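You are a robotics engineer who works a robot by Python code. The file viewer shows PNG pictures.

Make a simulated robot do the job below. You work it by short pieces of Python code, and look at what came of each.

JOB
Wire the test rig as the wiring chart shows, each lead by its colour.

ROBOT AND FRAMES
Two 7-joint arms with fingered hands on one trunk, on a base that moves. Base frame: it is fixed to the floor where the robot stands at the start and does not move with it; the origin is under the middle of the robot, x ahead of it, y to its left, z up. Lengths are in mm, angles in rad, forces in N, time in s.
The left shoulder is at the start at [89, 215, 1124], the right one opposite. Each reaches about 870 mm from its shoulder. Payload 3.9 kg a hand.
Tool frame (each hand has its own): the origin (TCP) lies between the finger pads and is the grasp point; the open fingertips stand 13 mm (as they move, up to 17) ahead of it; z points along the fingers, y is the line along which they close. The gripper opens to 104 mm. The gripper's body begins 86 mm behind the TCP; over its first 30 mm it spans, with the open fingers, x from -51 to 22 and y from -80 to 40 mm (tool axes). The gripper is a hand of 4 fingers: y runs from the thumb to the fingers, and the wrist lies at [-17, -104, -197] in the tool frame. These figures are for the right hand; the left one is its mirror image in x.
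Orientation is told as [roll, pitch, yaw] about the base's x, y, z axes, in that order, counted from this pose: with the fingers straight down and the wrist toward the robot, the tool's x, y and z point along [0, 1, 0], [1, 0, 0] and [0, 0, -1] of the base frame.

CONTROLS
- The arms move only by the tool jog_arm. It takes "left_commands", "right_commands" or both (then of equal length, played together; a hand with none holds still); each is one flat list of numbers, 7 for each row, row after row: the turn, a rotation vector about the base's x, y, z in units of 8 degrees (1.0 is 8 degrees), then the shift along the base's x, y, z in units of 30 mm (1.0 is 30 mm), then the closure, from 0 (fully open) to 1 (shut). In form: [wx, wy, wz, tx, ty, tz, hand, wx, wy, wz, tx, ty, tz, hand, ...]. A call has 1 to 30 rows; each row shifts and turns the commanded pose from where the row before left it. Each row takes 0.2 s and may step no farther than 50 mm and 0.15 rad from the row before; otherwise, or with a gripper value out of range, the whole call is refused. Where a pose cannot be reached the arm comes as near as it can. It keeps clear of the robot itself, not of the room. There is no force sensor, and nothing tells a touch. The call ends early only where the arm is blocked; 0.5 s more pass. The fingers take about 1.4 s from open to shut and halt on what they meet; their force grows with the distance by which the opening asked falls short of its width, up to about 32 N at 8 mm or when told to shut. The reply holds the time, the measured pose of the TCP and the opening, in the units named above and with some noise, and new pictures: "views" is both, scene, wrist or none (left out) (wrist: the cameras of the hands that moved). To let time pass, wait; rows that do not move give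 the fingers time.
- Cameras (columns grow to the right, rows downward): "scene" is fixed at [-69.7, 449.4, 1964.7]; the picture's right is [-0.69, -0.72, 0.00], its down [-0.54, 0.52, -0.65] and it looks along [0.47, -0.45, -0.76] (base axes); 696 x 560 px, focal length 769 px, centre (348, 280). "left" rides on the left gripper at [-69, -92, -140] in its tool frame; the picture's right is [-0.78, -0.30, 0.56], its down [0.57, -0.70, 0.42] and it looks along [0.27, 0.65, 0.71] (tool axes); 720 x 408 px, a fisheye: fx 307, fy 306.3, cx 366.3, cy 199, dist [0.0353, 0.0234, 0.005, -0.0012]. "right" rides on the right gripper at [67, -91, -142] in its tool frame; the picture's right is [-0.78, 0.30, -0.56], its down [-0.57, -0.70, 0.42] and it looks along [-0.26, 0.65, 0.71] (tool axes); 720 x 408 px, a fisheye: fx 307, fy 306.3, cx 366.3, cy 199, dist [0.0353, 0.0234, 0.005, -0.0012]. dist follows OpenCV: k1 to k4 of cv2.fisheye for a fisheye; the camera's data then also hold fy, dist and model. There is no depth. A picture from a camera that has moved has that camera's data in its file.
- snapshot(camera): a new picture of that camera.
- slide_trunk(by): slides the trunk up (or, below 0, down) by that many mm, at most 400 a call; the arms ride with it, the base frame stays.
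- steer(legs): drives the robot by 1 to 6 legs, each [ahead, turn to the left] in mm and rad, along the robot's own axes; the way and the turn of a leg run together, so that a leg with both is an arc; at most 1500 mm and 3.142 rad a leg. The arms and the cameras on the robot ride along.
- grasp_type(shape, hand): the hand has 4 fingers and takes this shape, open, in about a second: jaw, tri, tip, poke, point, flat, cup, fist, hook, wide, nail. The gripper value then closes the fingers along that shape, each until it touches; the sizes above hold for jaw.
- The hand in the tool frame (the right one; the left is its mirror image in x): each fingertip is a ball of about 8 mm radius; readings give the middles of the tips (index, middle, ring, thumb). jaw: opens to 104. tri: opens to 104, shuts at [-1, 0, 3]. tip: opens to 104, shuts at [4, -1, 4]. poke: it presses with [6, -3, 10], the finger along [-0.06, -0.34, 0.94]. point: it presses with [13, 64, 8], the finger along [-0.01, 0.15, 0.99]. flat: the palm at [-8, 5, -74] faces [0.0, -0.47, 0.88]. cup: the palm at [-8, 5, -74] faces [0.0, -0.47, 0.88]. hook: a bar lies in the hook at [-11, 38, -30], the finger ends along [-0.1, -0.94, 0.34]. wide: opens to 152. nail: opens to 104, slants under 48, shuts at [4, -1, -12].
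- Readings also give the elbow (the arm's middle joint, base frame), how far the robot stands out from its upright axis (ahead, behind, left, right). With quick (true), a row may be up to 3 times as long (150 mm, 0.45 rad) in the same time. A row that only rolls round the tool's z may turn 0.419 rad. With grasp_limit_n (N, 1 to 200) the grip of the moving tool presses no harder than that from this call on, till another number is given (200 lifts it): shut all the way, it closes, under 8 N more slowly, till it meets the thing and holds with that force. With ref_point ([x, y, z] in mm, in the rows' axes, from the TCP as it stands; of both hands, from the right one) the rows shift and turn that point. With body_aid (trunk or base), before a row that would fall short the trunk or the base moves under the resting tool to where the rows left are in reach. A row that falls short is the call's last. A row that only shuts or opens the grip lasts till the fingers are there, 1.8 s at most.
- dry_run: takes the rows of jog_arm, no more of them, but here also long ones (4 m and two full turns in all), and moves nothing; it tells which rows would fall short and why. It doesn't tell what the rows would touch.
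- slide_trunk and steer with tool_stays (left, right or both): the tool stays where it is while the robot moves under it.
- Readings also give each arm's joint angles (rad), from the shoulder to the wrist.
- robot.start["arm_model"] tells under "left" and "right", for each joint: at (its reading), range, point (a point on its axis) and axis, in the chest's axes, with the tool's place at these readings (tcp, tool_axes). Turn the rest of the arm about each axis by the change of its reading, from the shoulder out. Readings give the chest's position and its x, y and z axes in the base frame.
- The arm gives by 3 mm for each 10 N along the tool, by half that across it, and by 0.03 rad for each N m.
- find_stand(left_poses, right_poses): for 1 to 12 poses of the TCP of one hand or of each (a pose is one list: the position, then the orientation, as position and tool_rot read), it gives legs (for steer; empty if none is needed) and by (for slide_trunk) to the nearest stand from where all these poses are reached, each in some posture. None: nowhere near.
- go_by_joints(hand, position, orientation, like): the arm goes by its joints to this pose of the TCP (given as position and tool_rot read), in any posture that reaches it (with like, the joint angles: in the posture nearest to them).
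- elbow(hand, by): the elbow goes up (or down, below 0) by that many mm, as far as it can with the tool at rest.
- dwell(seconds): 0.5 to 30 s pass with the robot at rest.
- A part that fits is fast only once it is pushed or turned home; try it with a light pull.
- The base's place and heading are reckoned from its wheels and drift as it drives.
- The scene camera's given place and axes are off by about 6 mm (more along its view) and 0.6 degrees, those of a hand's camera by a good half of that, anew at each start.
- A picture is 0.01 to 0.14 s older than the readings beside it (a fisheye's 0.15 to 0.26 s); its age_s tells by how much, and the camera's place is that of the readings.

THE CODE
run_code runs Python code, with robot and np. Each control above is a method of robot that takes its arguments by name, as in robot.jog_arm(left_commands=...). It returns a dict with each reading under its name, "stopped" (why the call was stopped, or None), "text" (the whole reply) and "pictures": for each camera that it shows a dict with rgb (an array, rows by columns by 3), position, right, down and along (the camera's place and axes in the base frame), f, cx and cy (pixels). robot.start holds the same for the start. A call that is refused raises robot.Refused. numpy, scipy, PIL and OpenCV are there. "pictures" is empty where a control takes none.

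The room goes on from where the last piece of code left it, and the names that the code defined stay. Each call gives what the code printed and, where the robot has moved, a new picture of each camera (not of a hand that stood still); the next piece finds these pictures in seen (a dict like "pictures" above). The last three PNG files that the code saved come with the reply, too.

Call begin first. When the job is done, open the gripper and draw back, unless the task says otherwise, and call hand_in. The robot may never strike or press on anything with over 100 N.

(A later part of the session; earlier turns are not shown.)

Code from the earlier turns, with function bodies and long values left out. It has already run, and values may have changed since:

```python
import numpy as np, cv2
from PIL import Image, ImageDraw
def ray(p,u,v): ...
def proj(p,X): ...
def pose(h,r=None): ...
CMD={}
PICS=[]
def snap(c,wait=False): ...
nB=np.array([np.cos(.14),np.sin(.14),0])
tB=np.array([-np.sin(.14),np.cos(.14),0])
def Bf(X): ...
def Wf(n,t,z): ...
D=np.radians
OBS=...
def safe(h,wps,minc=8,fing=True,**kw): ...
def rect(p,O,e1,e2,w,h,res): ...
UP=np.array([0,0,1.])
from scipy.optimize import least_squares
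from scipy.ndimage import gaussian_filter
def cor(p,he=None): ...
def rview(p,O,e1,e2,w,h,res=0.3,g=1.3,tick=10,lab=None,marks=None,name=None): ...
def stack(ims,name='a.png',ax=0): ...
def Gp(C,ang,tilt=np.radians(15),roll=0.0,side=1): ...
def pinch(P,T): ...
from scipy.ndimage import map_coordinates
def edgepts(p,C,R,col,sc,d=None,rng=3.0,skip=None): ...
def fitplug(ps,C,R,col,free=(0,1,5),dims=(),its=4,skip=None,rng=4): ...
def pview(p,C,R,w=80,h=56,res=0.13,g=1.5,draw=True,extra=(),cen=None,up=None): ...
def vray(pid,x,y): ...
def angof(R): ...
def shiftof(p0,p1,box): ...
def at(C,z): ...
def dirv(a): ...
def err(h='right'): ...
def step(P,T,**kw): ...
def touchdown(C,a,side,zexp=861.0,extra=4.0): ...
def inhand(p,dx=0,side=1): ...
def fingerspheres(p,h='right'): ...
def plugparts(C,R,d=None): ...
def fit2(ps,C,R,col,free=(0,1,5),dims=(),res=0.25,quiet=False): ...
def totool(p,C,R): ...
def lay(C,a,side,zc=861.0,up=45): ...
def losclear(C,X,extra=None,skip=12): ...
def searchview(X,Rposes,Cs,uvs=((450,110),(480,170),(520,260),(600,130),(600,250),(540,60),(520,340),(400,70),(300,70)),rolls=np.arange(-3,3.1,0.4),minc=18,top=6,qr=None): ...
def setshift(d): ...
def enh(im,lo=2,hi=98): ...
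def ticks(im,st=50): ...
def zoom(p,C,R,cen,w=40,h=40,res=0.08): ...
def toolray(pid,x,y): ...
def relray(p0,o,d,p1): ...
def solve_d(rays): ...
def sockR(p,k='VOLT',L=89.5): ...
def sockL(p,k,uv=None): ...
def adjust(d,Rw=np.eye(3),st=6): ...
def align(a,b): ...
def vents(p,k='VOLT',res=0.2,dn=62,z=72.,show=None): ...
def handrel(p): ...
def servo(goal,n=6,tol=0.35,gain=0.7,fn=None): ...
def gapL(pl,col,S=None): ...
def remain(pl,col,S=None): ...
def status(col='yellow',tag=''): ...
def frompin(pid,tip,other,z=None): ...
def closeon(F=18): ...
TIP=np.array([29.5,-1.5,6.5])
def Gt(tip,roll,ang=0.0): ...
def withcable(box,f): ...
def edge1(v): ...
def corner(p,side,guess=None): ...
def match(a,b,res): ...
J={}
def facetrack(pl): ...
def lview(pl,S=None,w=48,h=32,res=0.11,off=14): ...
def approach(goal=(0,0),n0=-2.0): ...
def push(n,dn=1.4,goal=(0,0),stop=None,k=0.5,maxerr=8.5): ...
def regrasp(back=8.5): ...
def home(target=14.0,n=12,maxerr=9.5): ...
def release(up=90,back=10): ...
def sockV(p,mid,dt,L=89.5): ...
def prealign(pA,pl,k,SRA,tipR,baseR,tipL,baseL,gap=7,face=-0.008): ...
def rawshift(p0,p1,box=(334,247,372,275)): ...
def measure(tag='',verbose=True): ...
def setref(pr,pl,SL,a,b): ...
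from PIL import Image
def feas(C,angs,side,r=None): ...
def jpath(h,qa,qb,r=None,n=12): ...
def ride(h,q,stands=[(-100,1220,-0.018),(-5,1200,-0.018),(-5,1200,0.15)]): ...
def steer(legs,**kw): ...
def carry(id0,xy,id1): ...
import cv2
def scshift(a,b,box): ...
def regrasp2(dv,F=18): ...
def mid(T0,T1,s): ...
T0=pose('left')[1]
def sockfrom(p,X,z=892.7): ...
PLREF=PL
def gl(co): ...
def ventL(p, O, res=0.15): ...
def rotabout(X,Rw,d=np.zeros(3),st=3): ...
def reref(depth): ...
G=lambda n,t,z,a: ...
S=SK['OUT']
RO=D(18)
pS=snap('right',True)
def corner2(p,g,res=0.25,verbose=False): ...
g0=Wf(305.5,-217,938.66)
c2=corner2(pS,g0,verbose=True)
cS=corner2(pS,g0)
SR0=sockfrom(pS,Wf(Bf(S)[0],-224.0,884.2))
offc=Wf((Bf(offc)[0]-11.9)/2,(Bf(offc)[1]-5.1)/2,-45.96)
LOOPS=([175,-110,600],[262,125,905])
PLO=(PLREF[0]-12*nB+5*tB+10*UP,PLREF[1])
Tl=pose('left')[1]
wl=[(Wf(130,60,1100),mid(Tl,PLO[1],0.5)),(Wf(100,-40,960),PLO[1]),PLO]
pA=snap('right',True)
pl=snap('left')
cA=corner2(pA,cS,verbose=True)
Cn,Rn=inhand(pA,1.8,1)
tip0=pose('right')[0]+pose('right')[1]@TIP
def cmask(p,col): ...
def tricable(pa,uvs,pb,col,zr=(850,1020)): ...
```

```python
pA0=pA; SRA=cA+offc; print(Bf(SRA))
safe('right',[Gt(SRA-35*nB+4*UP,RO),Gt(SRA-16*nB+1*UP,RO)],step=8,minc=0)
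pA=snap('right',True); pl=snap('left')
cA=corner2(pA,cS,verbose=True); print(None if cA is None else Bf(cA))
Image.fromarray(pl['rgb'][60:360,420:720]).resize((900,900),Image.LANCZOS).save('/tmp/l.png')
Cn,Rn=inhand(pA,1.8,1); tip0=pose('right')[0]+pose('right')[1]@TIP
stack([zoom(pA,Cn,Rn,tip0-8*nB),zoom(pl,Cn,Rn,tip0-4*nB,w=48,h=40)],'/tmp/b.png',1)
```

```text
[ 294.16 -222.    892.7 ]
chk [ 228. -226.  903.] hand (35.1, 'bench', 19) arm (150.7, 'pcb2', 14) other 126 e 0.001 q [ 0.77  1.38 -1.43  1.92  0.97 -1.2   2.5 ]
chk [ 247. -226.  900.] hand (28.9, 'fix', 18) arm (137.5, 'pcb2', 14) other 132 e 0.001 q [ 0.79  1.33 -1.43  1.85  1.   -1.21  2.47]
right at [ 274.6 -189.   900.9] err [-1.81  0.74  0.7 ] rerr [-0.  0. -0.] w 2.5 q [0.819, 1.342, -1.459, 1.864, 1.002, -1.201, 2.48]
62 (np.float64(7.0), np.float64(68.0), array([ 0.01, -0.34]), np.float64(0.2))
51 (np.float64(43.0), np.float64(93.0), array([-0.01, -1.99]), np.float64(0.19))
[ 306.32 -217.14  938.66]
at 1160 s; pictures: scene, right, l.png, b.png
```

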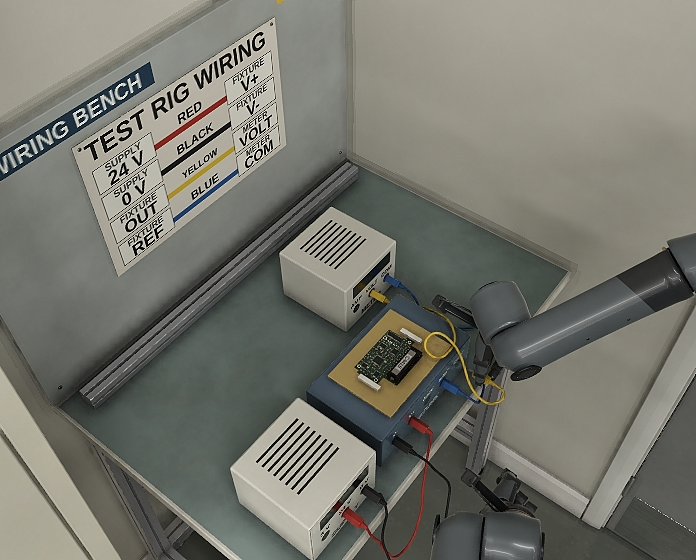

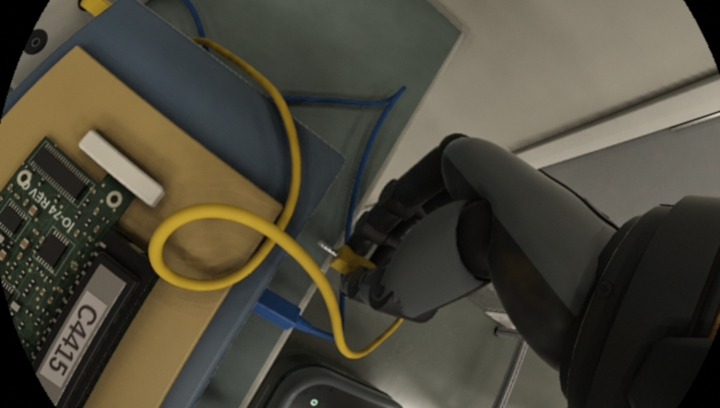

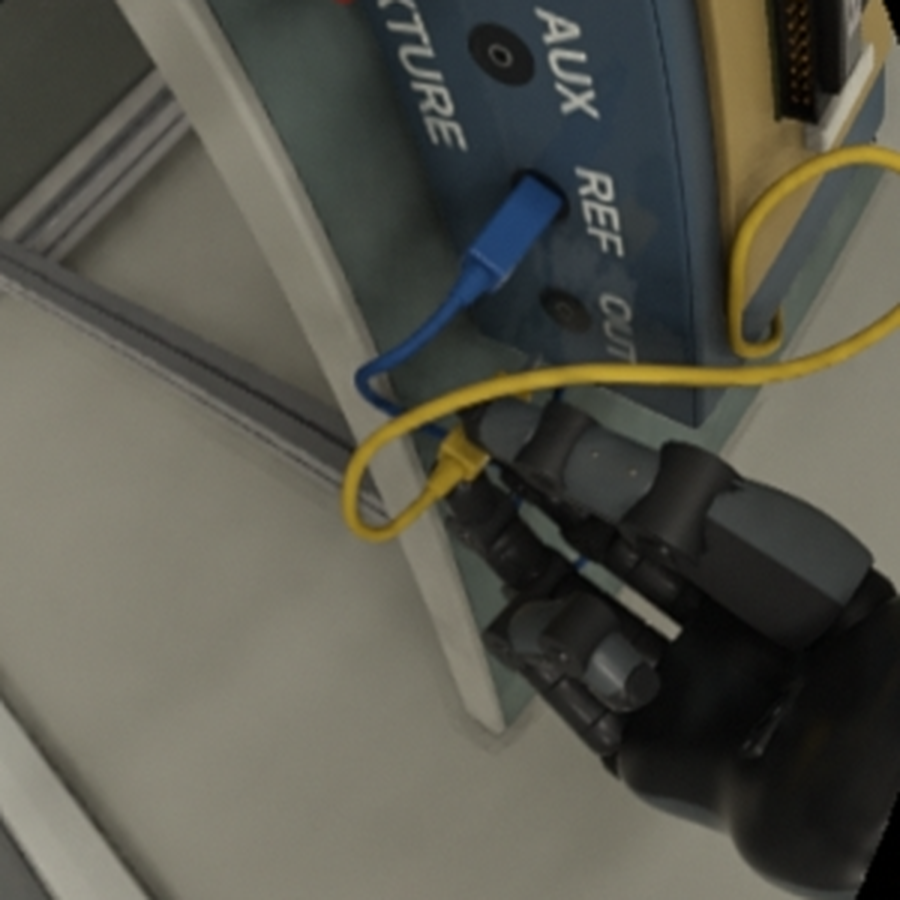

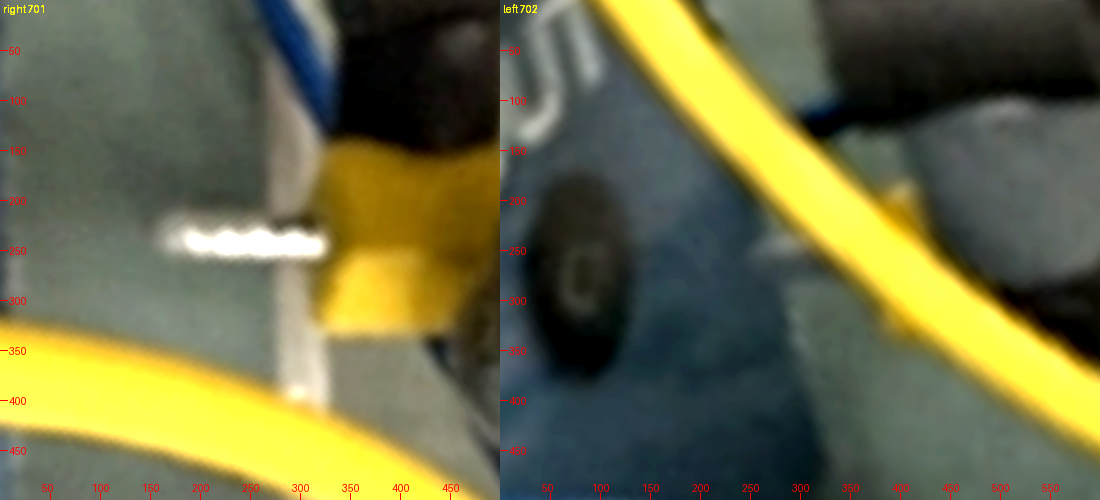

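```python
def withboxes(boxes,f):
    g=globals(); old=g['clear']
    def cl(S_):
        for i,b in enumerate(boxes): OBS['cable%d'%i]=b
        try: return old(S_)
        finally:
            for i in range(len(boxes)): del OBS['cable%d'%i]
    g['clear']=cl
    try: return f()
    finally: g['clear']=old
YEL=([165,-235,865],[330,-168,1000])
BOX=[LOOPS,YEL]
Rp=[CMD['right'],Gt(S+8*nB,RO)]
Cs=[Wf(n,t,z) for n in(170,195,220) for t in (-30,0,30) for z in (975,990)]
cand=withboxes(BOX,lambda: searchview(S,Rp,Cs,top=12,minc=14))
```

```text
[170.  30. 975.] 292 0.43 0.31 (600, 130) -2.2 [ 101. -117.  895.] [ 0.41  0.17 -1.25  1.16 -1.48  0.38 -1.45]
[170.  30. 990.] 297 0.42 0.33 (600, 130) -2.2 [  99. -114.  906.] [ 0.42  0.2  -1.2   1.24 -1.7   0.46 -1.21]
[195.  30. 975.] 282 0.35 0.31 (600, 130) -2.2 [ 113. -110.  894.] [ 0.42  0.15 -1.17  1.1  -1.45  0.53 -1.56]
[195.  30. 990.] 287 0.35 0.37 (600, 250) -2.2 [ 136. -104.  884.] [ 0.4   0.12 -1.02  1.25 -2.22  0.73 -0.64]
[220.  30. 990.] 279 0.27 0.31 (600, 130) -2.6 [ 122. -118.  954.] [ 0.39  0.11 -1.02  1.16 -1.45  0.78 -1.25]
at 1160 s; pictures: none, as the robot has not moved
```

```python
withboxes(BOX,lambda: safe('left',[cand[3]],step=15))
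pA=snap('right',True); pl=snap('left')
cA=corner2(pA,cS); print(Bf(cA))
try: print(Bf(sockL(pl,'OUT')))
except Exception as e: print(e)
Cn,Rn=inhand(pA,1.8,1); tip0=pose('right')[0]+pose('right')[1]@TIP
stack([zoom(pA,Cn,Rn,tip0-8*nB),zoom(pl,Cn,Rn,tip0-4*nB,w=48,h=40)],'/tmp/b.png',1)
```

```text
chk [ 136. -104.  884.] hand (14.5, 'cable0', 22) arm (81.6, 'cable0', 14) other 136 e 0.000 q [ 0.39  0.11 -1.01  1.25 -2.23  0.73 -0.65]
left at [146.9 -82.1 883. ] err [-1.95  1.9  -0.6 ] rerr [ 0. -0. -0.] w 0.0 q [0.386, 0.117, -1.011, 1.265, -2.234, 0.733, -0.649]
[ 306.18 -217.45  938.66]
[ 291.51 -222.13  891.84]
at 1163 s; pictures: scene, left, b.png
```

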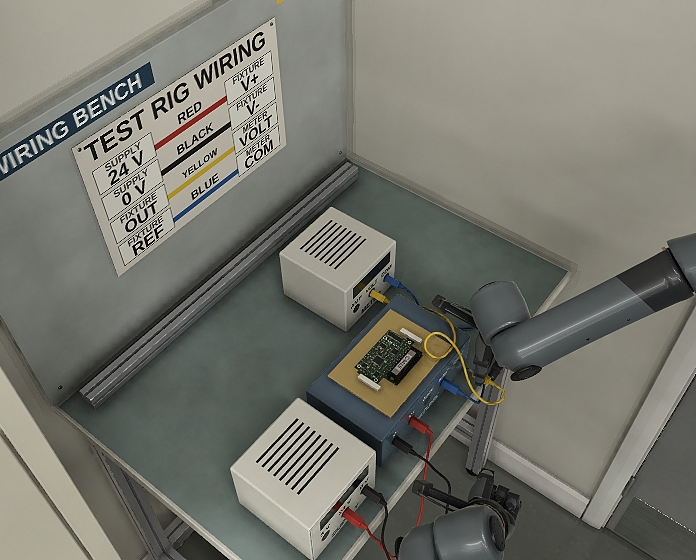

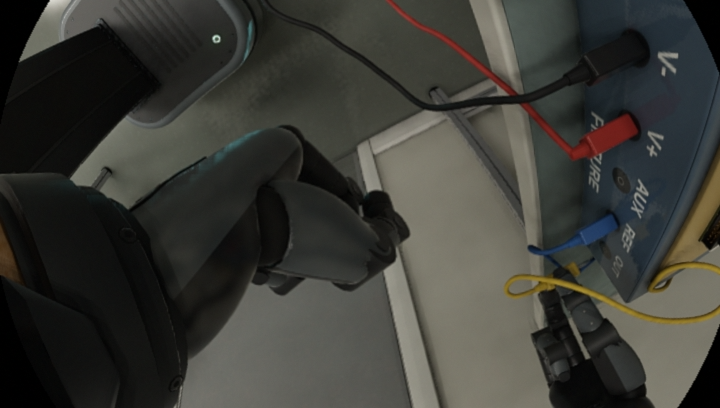

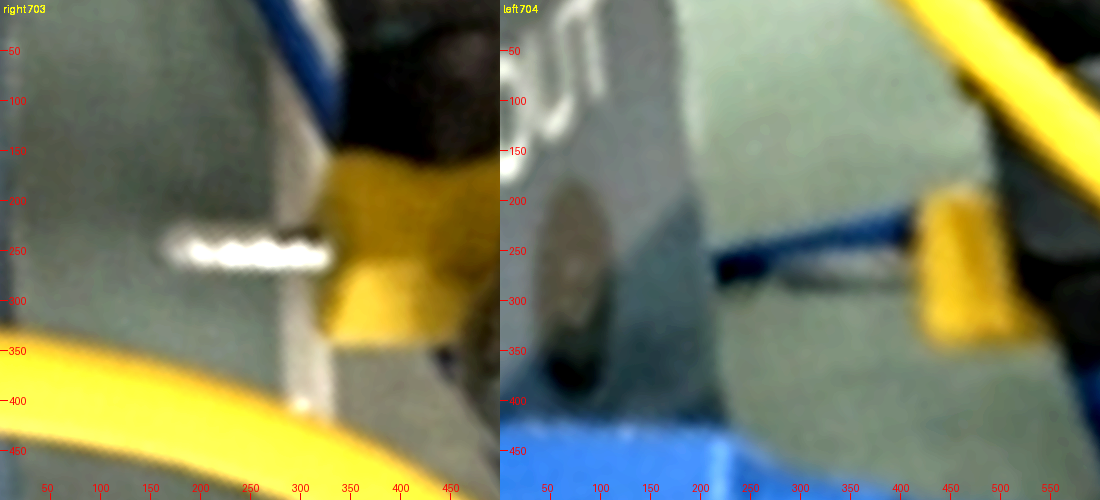

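```python
J.clear(); J['sockR']=(lambda cA,offc: (lambda p: corner2(p,cA)+offc))(cA,offc)
SRA=J['sockR'](pA); tipR=(160,248)
prealign(pA,pl,'OUT',SRA,tipR,(332,247),(262,270),(420,269))
pr=snap('right',True); pl=snap('left'); SL=sockL(pl,'OUT'); print(Bf(SL),Bf(J['sockR'](pr)))
im=lview(pl,SL,res=0.08,h=40); d_=ImageDraw.Draw(im)
xy=least_squares(lambda z: np.array(vray(pl['id'],*z)[1:],float)-np.array(proj(cor(pl),SL)).ravel()[:2],[150.,250.]).x; print(xy); d_.ellipse([xy[0]-2,xy[1]-2,xy[0]+2,xy[1]+2],fill=(0,255,0))
stack([im],'/tmp/a.png')
```

```text
tip [-17.62   0.63   1.42] [1.25, 1.25] dir [ 1.    0.   -0.01] in tool [31.46 -2.62  7.72]
[ 291.78 -221.98  891.74] [ 294.05 -222.63  892.7 ]
[136.86 250.  ]
at 1164 s; pictures: scene, right, a.png
```

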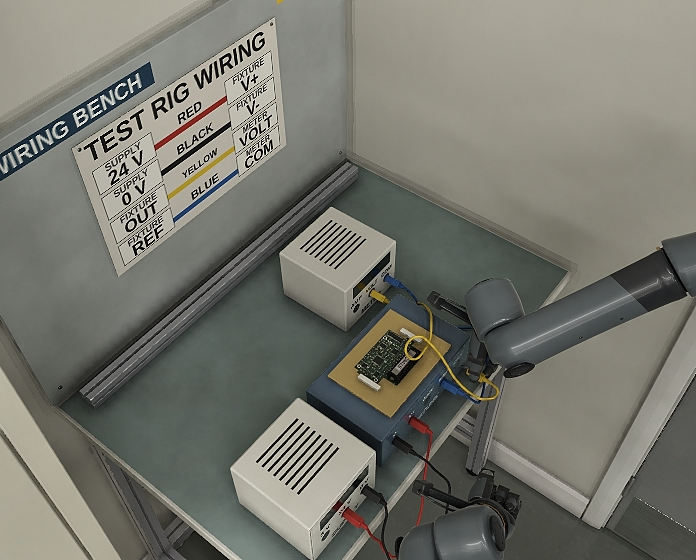

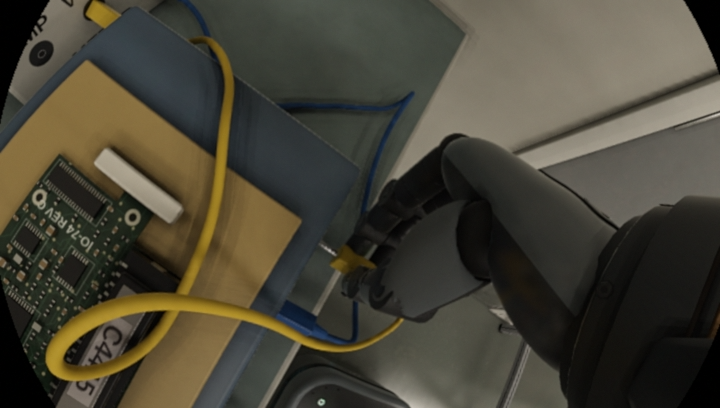

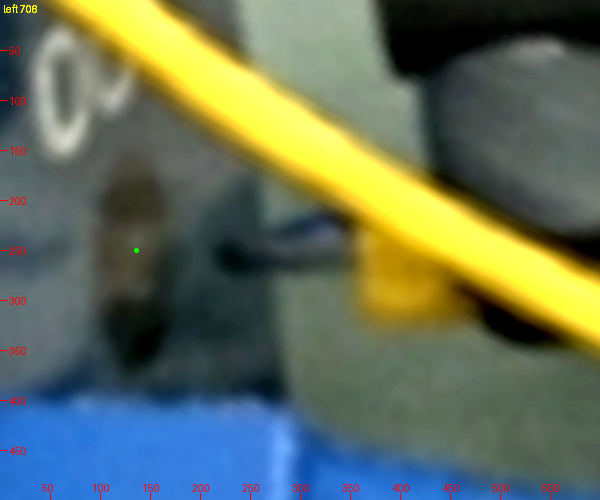

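```python
SL=sockL(pl,'OUT',vray(pl['id'],135,262)[1:]); print(Bf(SL))
J['F']=Wf(-29,10,14.5); J['Fw']=(13,11)
setref(pr,pl,SL,relray(pA,*toolray(pA['id'],*tipR)[:2],pr),vray(pl['id'],213,253))
approach(n0=-2.5)
pl2=snap('left'); stack([lview(pl2,facetrack(pl2),res=0.08,h=40)],'/tmp/a.png',1)
```

```text
[ 291.92 -221.58  890.85]
tip from socket [-7.27  0.14  1.  ] res [-0.17  0.34 -0.11 -0.62]
a0 hand [-7.3  0.1  0.8] zR 1.0 plug n -7.4 (0.99) err [-1.3 -0.1 -0.6]
a1 hand [-3.6 -0.6  0.2] zR 0.2 plug n -3.6 (0.93 BAD) err [-1.9  0.7  0.6]
a2 hand [-2.6 -0.2  0.6] zR 0.6 plug n -2.6 (0.83 BAD) err [-2.3 -0.2  0.6]
a3 hand [-2.7 -0.2  0.5] zR 0.5 plug n -2.7 (0.80 BAD) err [-2.4 -0.4  1.1]
a4 hand [-3.7 -0.4 -1.6] zR -1.6 plug n -3.7 (0.73 BAD) err [-2.6 -1.5 -1.6]
a5 hand [-1.8 -0.7 -0.1] zR -0.1 plug n -1.8 (0.70 BAD) err [-2.6 -1.   0.7]
a6 hand [-2.9  0.5 -0.6] zR -0.6 plug n -2.9 (0.62 BAD) err [-3.6  0.6  0.3]
at 1172 s; pictures: scene, right, a.png
```

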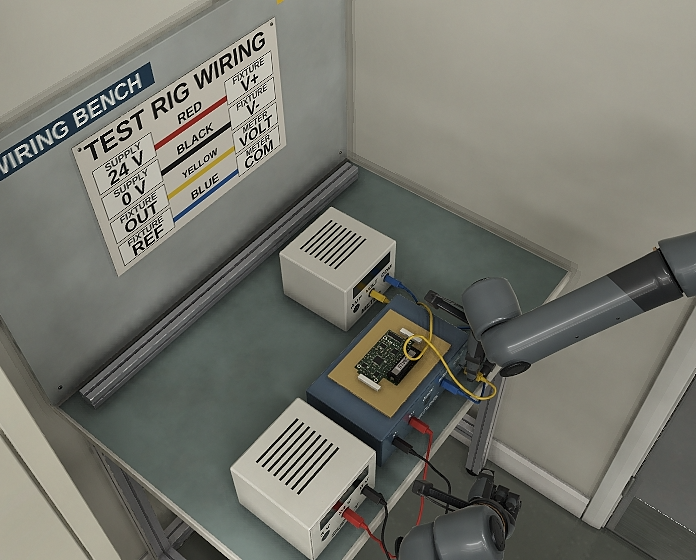

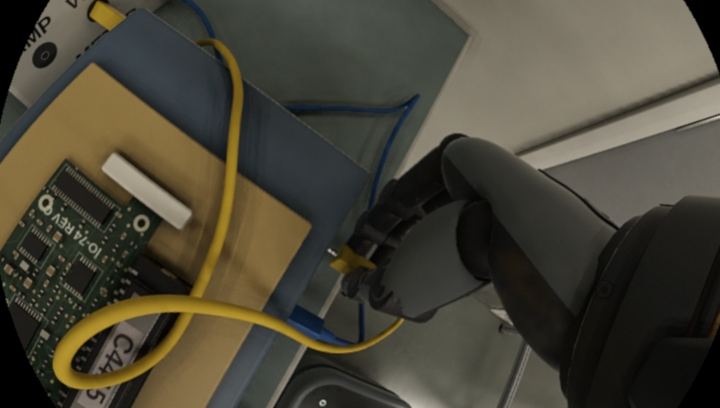

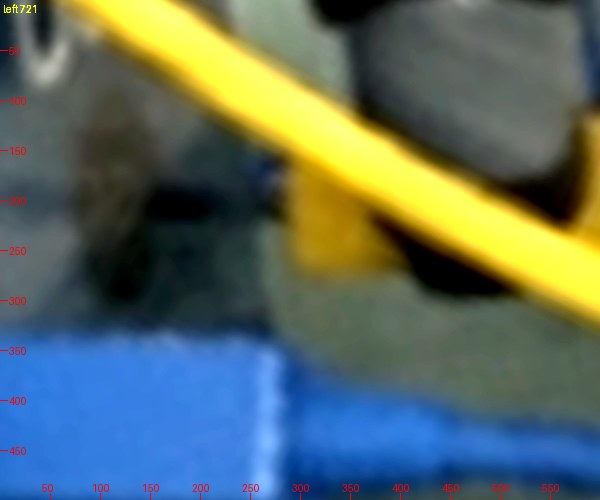

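```python
facetrack_old=facetrack
def facetrack(pl):
    p0=J['pl']; box=(slice(168,240),slice(596,650))
    A=p0['rgb'].astype(np.float32).mean(2)[box]; B=pl['rgb'].astype(np.float32).mean(2)[box]
    W=np.eye(2,3,dtype=np.float32); cc,W=cv2.findTransformECC(A,B,W,cv2.MOTION_TRANSLATION,(3,100,1e-5),None,3)
    uv=np.array(proj(cor(p0),J['SL'])).ravel()[:2]+W[:,2]
    return sockL(pl,'OUT',tuple(uv))
pr=snap('right',True); pl=snap('left'); SLn=facetrack(pl)
im=lview(pl,SLn,res=0.08,h=40); stack([im],'/tmp/a.png')
Image.fromarray(pl['rgb'][168:240,596:650]).resize((432,576)).save('/tmp/b.png')
```

```text
at 1172 s; pictures: scene, a.png, b.png
```

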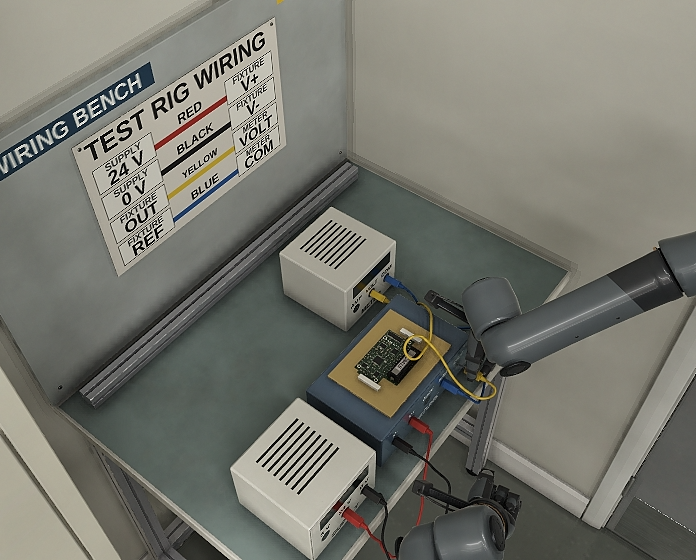

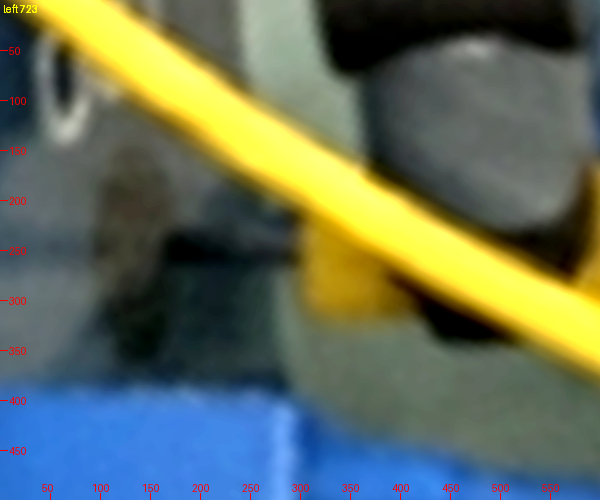

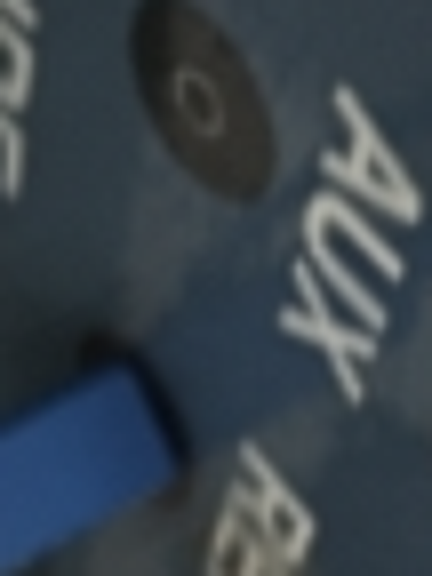

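```python
SL=SLn
setref(pr,pl,SL,relray(pA,*toolray(pA['id'],*tipR)[:2],pr),vray(pl['id'],164,248))
approach(n0=-2.0)
pl2=snap('left'); i1=lview(pl2,facetrack(pl2),res=0.08,h=40)
push(4,maxerr=3.5)
if J['plugn']>1.8: push(7,stop=7.0,maxerr=5.0)
pl2=snap('left'); stack([i1,lview(pl2,facetrack(pl2),res=0.08,h=40)],'/tmp/a.png',1)
```

```text
tip from socket [-2.87  0.41  0.47] res [-0.16  0.29 -0.09 -0.53]
a0 hand [-2.6  0.2  0.2] zR 0.2 plug n -2.7 (0.99) err [-3.6  0.6  0.3]
p0 hand [-0.7  0.1  0.7] zR 0.7 plug n -0.9 (0.98) err [-3.4  0.2 -0.5]
p1 hand [0.3 0.1 0.3] zR -0.3 plug n 0.4 (0.98) err [-3.  -0.5 -0.3]
p2 hand [ 1.6 -0.1  0. ] zR -0.8 plug n 1.3 (0.96) err [-2.2 -0.2 -1.8]
p3 hand [ 2.6 -0.3  0. ] zR -0.7 plug n 1.8 (0.95) err [-3.2  0.2 -0.3]
p0 hand [3.3 0.1 0.7] zR 0.2 plug n 2.7 (0.92) err [-3.9 -0.1 -0.2]
p1 hand [ 4.1 -0.4  0.4] zR -0.7 plug n 3.6 (0.87) err [-2.8 -0.2 -0. ]
p2 hand [7.2 0.  0.2] zR 0.3 plug n 6.2 (0.90) err [-3.  -1.9  0.3]
p3 hand [7.6 0.1 0. ] zR 0.1 plug n 6.4 (0.86) err [-4.1 -1.8  0.2]
p4 hand [ 7.8 -0.5 -0.4] zR -1.1 plug n 6.8 (0.88) err [-5.1 -0.3 -0.5]
p5 hand [ 8.6  0.1 -0.1] zR -0.3 plug n 7.7 (0.87) err [-4.8 -0.6 -0.2]
at 1182 s; pictures: scene, right, a.png
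```

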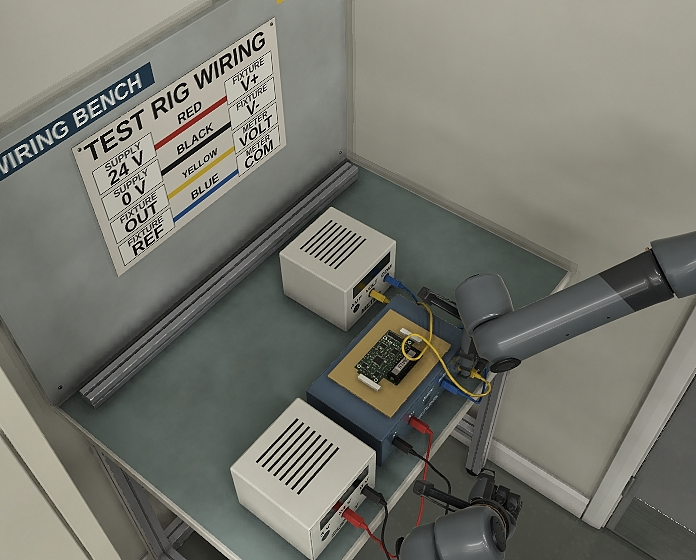

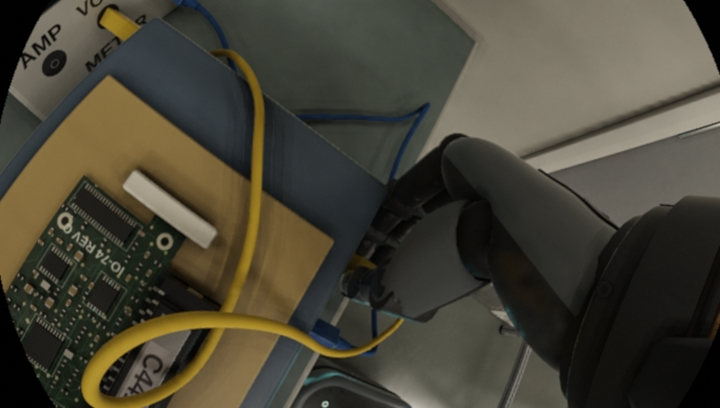

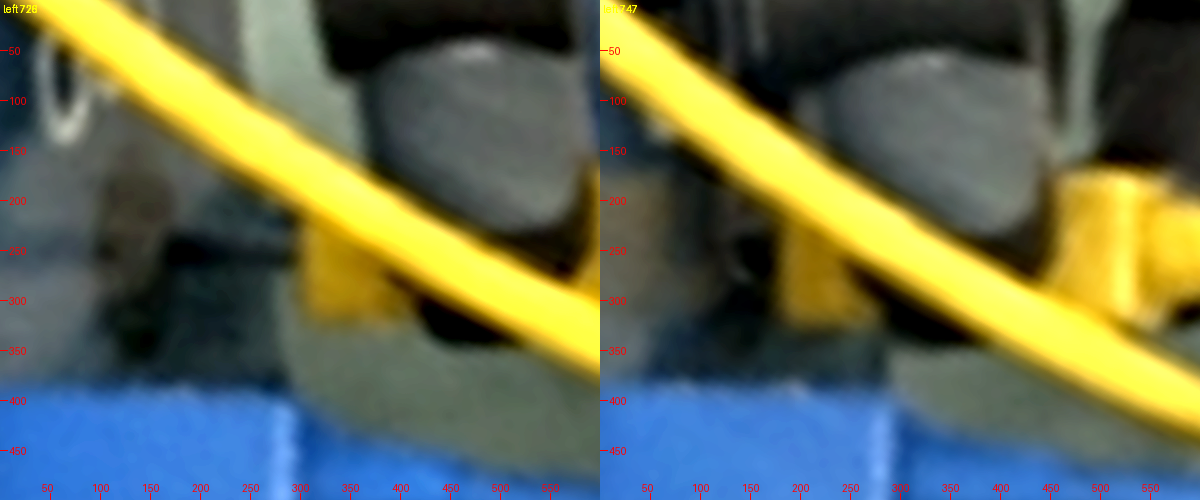

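```python
e0=J['e0']; pl2,S1=reref(7.8); J['e0']=e0; J['goal']=np.array([0.,J['d0'][2]]); print(e0)
ok=home(maxerr=7.0); print(ok)
pl2=snap('left'); stack([lview(pl2,facetrack(pl2),res=0.08,h=40)],'/tmp/a.png',1)
```

```text
ref; gain -0.9 [ 8.7  0.2 -0.3] [-4.83 -0.47 -0.16]
-3.644347774839902
h0 hand [ 9.2 -0.3 -0. ] zR -0.7 plug n 8.7 (0.99) err [-6.5 -1.   0.8]
h1 hand [ 9.8 -0.2 -0.4] zR -0.9 plug n 9.3 (0.99) err [-7.5 -2.  -0.2]
h2 hand [10.3 -0.2 -0.3] zR -1.2 plug n 10.0 (0.99) err [-8.7 -1.  -0.3]
h3 hand [13.1 -0.1 -0.6] zR -0.6 plug n 13.3 (0.99) err [-7.3 -1.3 -0.2]
h4 hand [13.6 -0.1 -0. ] zR -0.3 plug n 13.1 (0.95) err [-8.5 -1.4  0.1]
h5 hand [13.9 -0.4 -0.3] zR -1.4 plug n 13.8 (0.96) err [-8.2 -1.3 -0.6]
bottomed at 12.9, push 4.5
True
at 1189 s; pictures: scene, right, a.png
```

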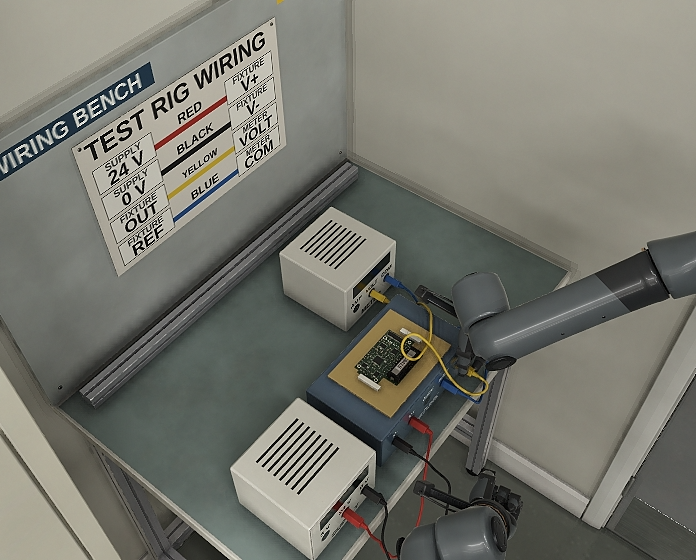

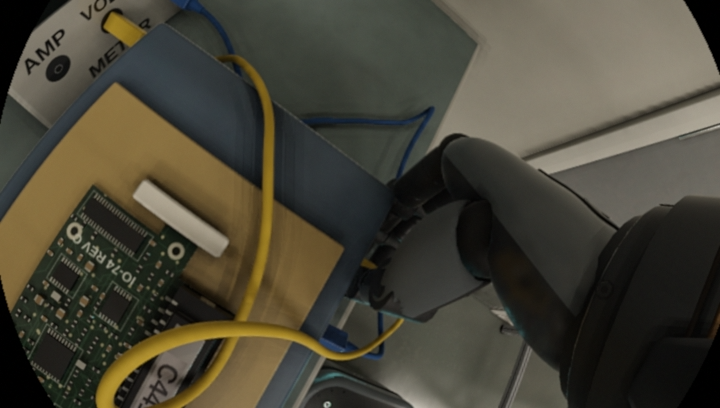

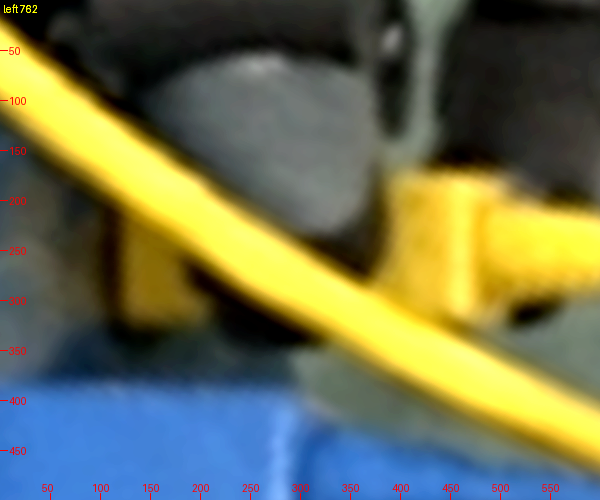

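```python
for i in range(2):
    adjust(Wf(1.3,0.3,0)); measure('x%d'%i)
pl2=snap('left'); i1=lview(pl2,facetrack(pl2),res=0.08,h=40)
f=J['e0']-Bf(err())[0]; adjust(Wf(-f,0,0),st=3); measure('relaxed')
pl2=snap('left'); stack([i1,lview(pl2,facetrack(pl2),res=0.08,h=40)],'/tmp/a.png',1)
```

```text
x0 hand [14.  -0.5 -0.2] zR -1.3 plug n 13.7 (0.97) err [-9.4 -1.6 -0.4]
x1 hand [14.5 -0.2  0. ] zR -0.7 plug n 13.6 (0.94) err [-10.4  -1.9  -0.4]
relaxed hand [13.8  0.1 -0. ] zR -0.3 plug n 13.8 (0.96) err [-4.3 -1.7 -0.1]
at 1192 s; pictures: scene, a.png
```

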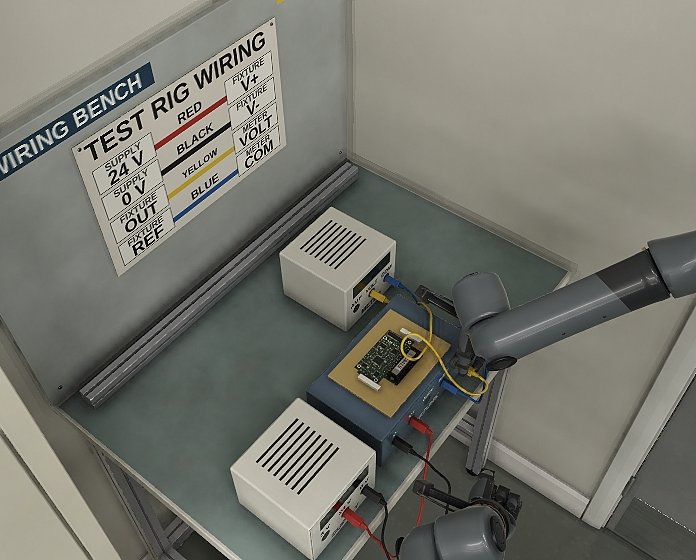

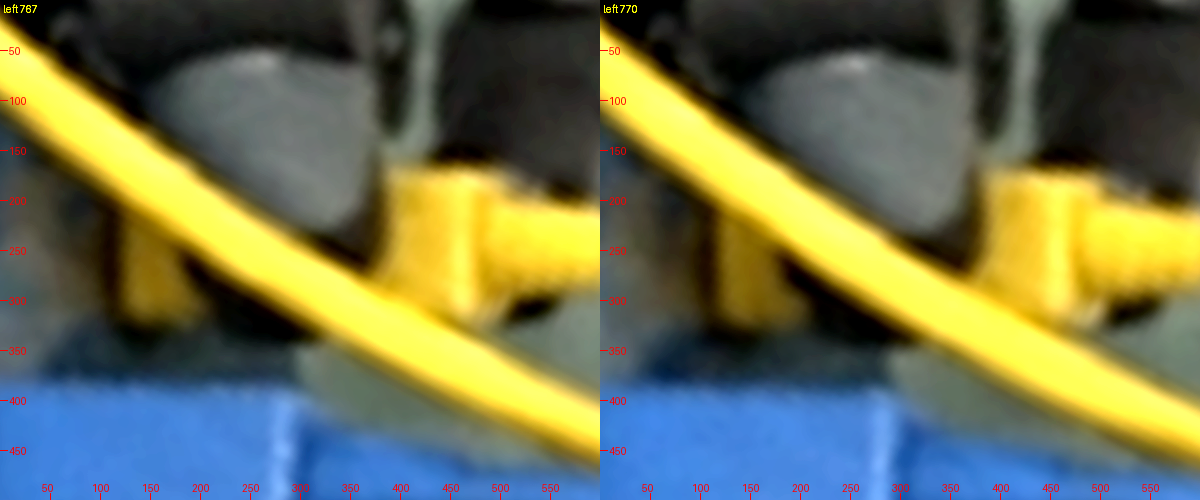

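```python
e0=J['e0']
regrasp2(Wf(-4,0,0))
pl2=snap('left'); i1=lview(pl2,facetrack(pl2),res=0.08,h=40)
for i in range(5):
    adjust(Wf(1.5,0,0)); measure('y%d'%i)
    if J['e0']-Bf(err())[0]>6.5: break
pl2=snap('left'); stack([i1,lview(pl2,facetrack(pl2),res=0.08,h=40)],'/tmp/a.png',1)
```

```text
eased hand [13.7  0.1  0. ] zR -0.3 plug n 13.7 (0.95) err [-4.3 -1.7 -0.1]
right grip 1.0 w 2.6 tips [[8.6, 8.5, 4.0], [-10.4, 8.8, 4.2], [-29.7, -3.9, -64.2], [0.4, -14.7, 5.4]]
right grip 0.81 w 21.1 tips [[8.3, 17.6, 2.1], [-10.6, 17.7, 4.5], [-30.6, -6.6, -54.8], [-0.4, -19.0, 4.0]]
open [13.4  0.6  0.7]
open [10.5  0.7 -0.4]
open [ 9.4 -0.3 -1.2]
right grip 1.0 w 6.8 tips [[8.8, 10.6, 3.3], [-11.4, 10.1, 4.9], [-30.3, -6.4, -56.8], [0.3, -13.1, 2.6]]
right grip 1.0 w 4.7 tips [[8.5, 9.3, 3.8], [-10.7, 9.3, 3.0], [-29.9, -5.9, -62.6], [0.7, -12.9, 3.0]]
regripped; gain 3.8 [ 9.  -0.3  0. ] [-1.34  0.53 -0.28]
y0 hand [ 9.3 -0.2  0. ] zR -1.3 plug n 8.9 (0.98) err [-2.4  0.5 -0.4]
y1 hand [10.3 -0.   0.2] zR 0.3 plug n 8.7 (0.98) err [-5.1  0.   0.6]
y2 hand [10.4 -0.3  0.5] zR 0.5 plug n 8.8 (0.98) err [-6.5 -0.2  0.8]
y3 hand [10.8 -0.7  0.3] zR -0.5 plug n 8.9 (0.98) err [-5.9 -1.1 -0.6]
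y4 hand [10.9 -0.8  0.2] zR -0.6 plug n 9.1 (0.97) err [-7.3 -1.2 -0.7]
at 1205 s; pictures: scene, a.png
```

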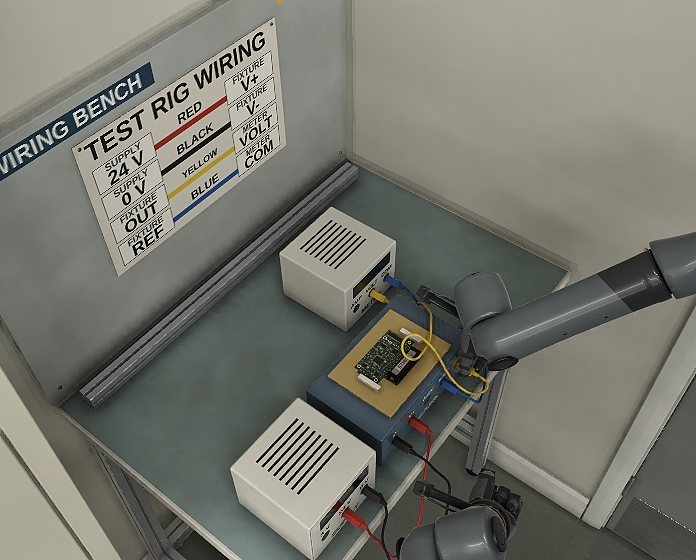

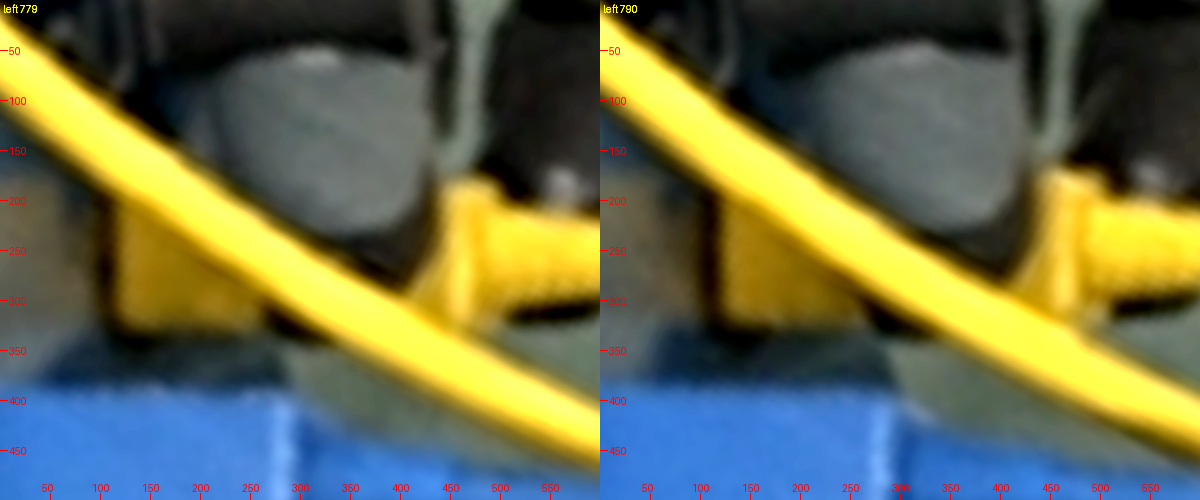

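```python
release(up=110,back=20)
pl2=snap('left'); Image.fromarray(pl2['rgb'][90:390,440:720]).resize((840,900),Image.LANCZOS).save('/tmp/l.png')
```

```text
relaxed hand [ 9.9 -0.2  0.5] zR 0.5 plug n 9.5 (0.98) err [-3.3 -0.8  0.7]
pull hand [ 9.2 -0.2  0.3] zR -0.2 plug n 9.4 (0.99) err [-1.7 -0.8  0.6]
right grip 1.0 w 5.9 tips [[8.0, 8.4, 4.4], [-11.0, 9.6, 3.8], [-30.2, -4.0, -64.1], [1.0, -15.4, 2.6]]
right grip 0.79 w 20.5 tips [[7.2, 18.0, 3.7], [-11.1, 19.2, 3.9], [-30.4, -6.8, -54.4], [-0.1, -19.6, 3.7]]
at 1213 s; pictures: scene, right, l.png
```

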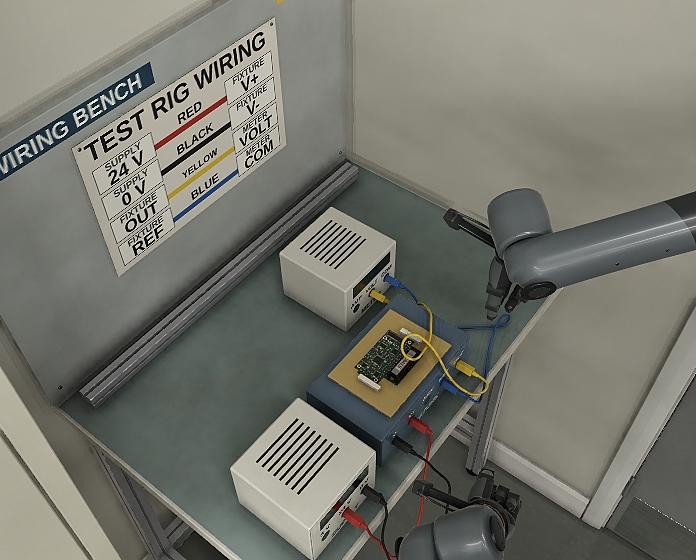

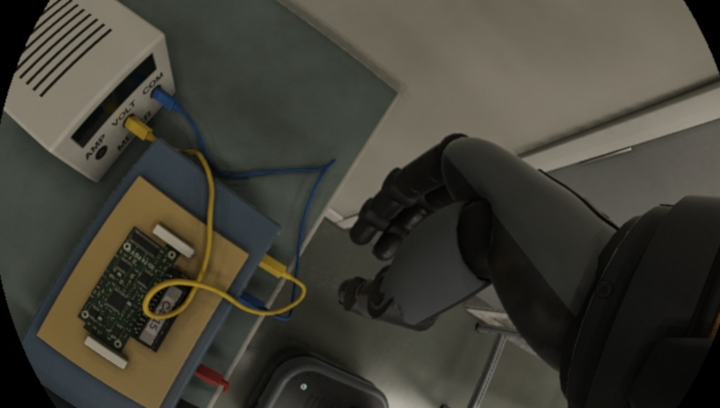

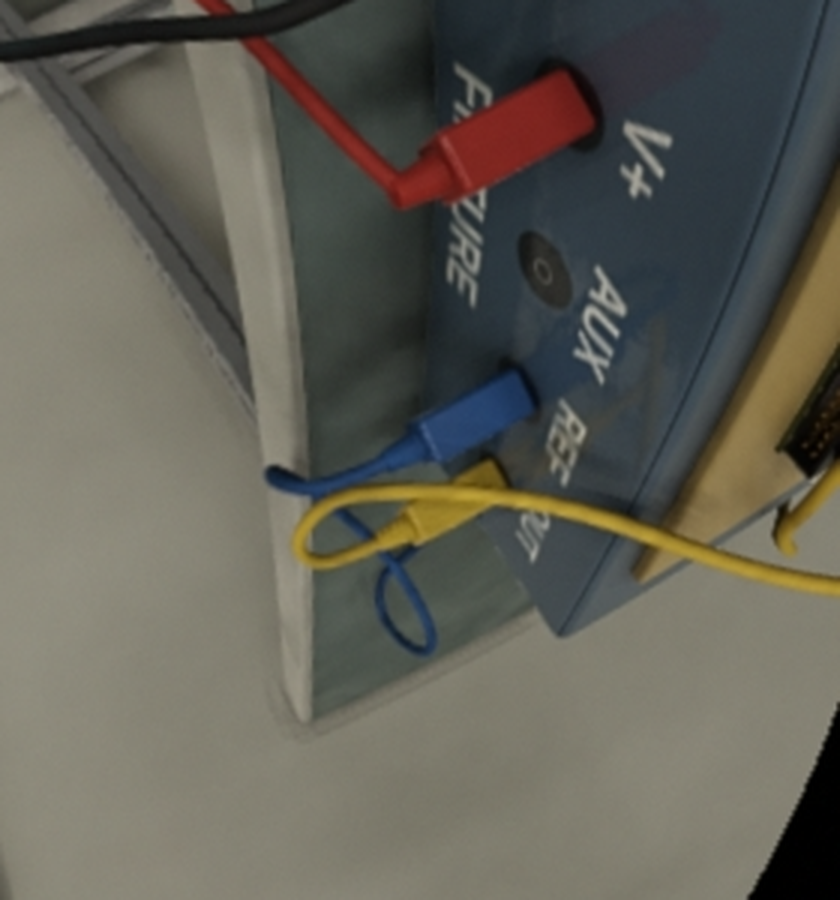

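```python
withboxes(BOX,lambda: safe('left',[(Wf(100,-60,930),cand[3][1]),(Wf(90,60,1050),mid(T0,PLREF[1],0.7)),(Wf(100,280,1060),mid(T0,PLREF[1],0.7))],minc=10))
ims=[]
for pos,cen,w in [((330,-330,1040),(485,-280),110),((170,-250,1020),(275,-200),110),((170,-120,1020),(275,-65),110),((165,10,1030),(265,73),110)]:
    safe('right',[Gp(Wf(*pos),D(8),0,D(15))])
    p=snap('right',True)
    ims.append(rview(cor(p),Wf(*cen,892.7),-tB,-nB,w,80,res=0.18,tick=5,g=1.5))
row=lambda a,b: Image.fromarray(np.hstack([np.array(a),np.array(b)]))
stack([row(ims[0],ims[1]),row(ims[2],ims[3])],'/tmp/a.png')
```

```text
chk [100. -60. 930.] hand (26.4, 'cable0', 22) arm (101.0, 'cable0', 14) other 217 e 0.000 q [ 0.3   0.3  -1.01  1.63 -2.32  0.85 -0.48]
chk [  90.   60. 1050.] hand (52.5, 'cable0', 22) arm (150.5, 'cable0', 14) other 238 e 0.001 q [ 0.61  0.8  -1.05  2.32 -2.55  1.13 -0.83]
chk [ 100.  280. 1060.] hand (135.7, 'cable0', 13) arm (255.8, 'cab', 9) other 289 e 0.001 q [ 0.45  1.83 -1.07  2.41 -1.7   0.28 -1.6 ]
left at [  58.3  290.4 1059.2] err [-1.65 -0.81 -0.8 ] rerr [-0.  0. -0.] w 0.0 q [0.431, 1.831, -1.059, 2.407, -1.707, 0.276, -1.6]
chk [ 331. -331. 1043.] hand (102.9, 'fix', 19) arm (172.3, 'wall', 4) other 456 e 0.000 q [ 0.99  1.44 -1.3   1.62  1.22 -1.32  1.93]
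right at [ 371.6 -282.1 1043.3] err [-2.32 -0.81  0.11] rerr [-0.   -0.   -0.01] w 20.4 q [0.998, 1.442, -1.314, 1.63, 1.22, -1.309, 1.946]
chk [ 171. -251. 1023.] hand (100.0, 'fix', 19) arm (163.0, 'wall', 4) other 439 e 0.000 q [ 0.82  1.82 -1.37  2.34  1.04 -1.24  2.36]
right at [ 201.9 -226.3 1022.7] err [-2.42 -1.9  -0.49] rerr [-0.   -0.   -0.01] w 20.4 q [0.778, 1.822, -1.335, 2.342, 1.037, -1.241, 2.363]
chk [ 171. -121. 1023.] hand (129.6, 'fix', 19) arm (162.6, 'wall', 4) other 319 e 0.000 q [ 0.86  1.51 -1.31  2.44  1.02 -1.55  2.65]
right at [ 181.   -97.9 1024.4] err [-5.18 -2.22  1.21] rerr [-0.   -0.   -0.01] w 20.4 q [0.948, 1.541, -1.393, 2.473, 1.044, -1.531, 2.674]
chk [ 166.    9. 1033.] hand (116.4, 'sup', 19) arm (181.0, 'wall', 4) other 198 e 0.000 q [ 1.06  1.11 -1.37  2.41  1.15 -1.78  2.96]
right at [ 160.4   31.4 1033.8] err [-2.69 -0.95  0.61] rerr [-0.   -0.   -0.01] w 20.4 q [1.051, 1.101, -1.37, 2.421, 1.14, -1.796, 2.976]
at 1226 s; pictures: scene, right, left, a.png
```

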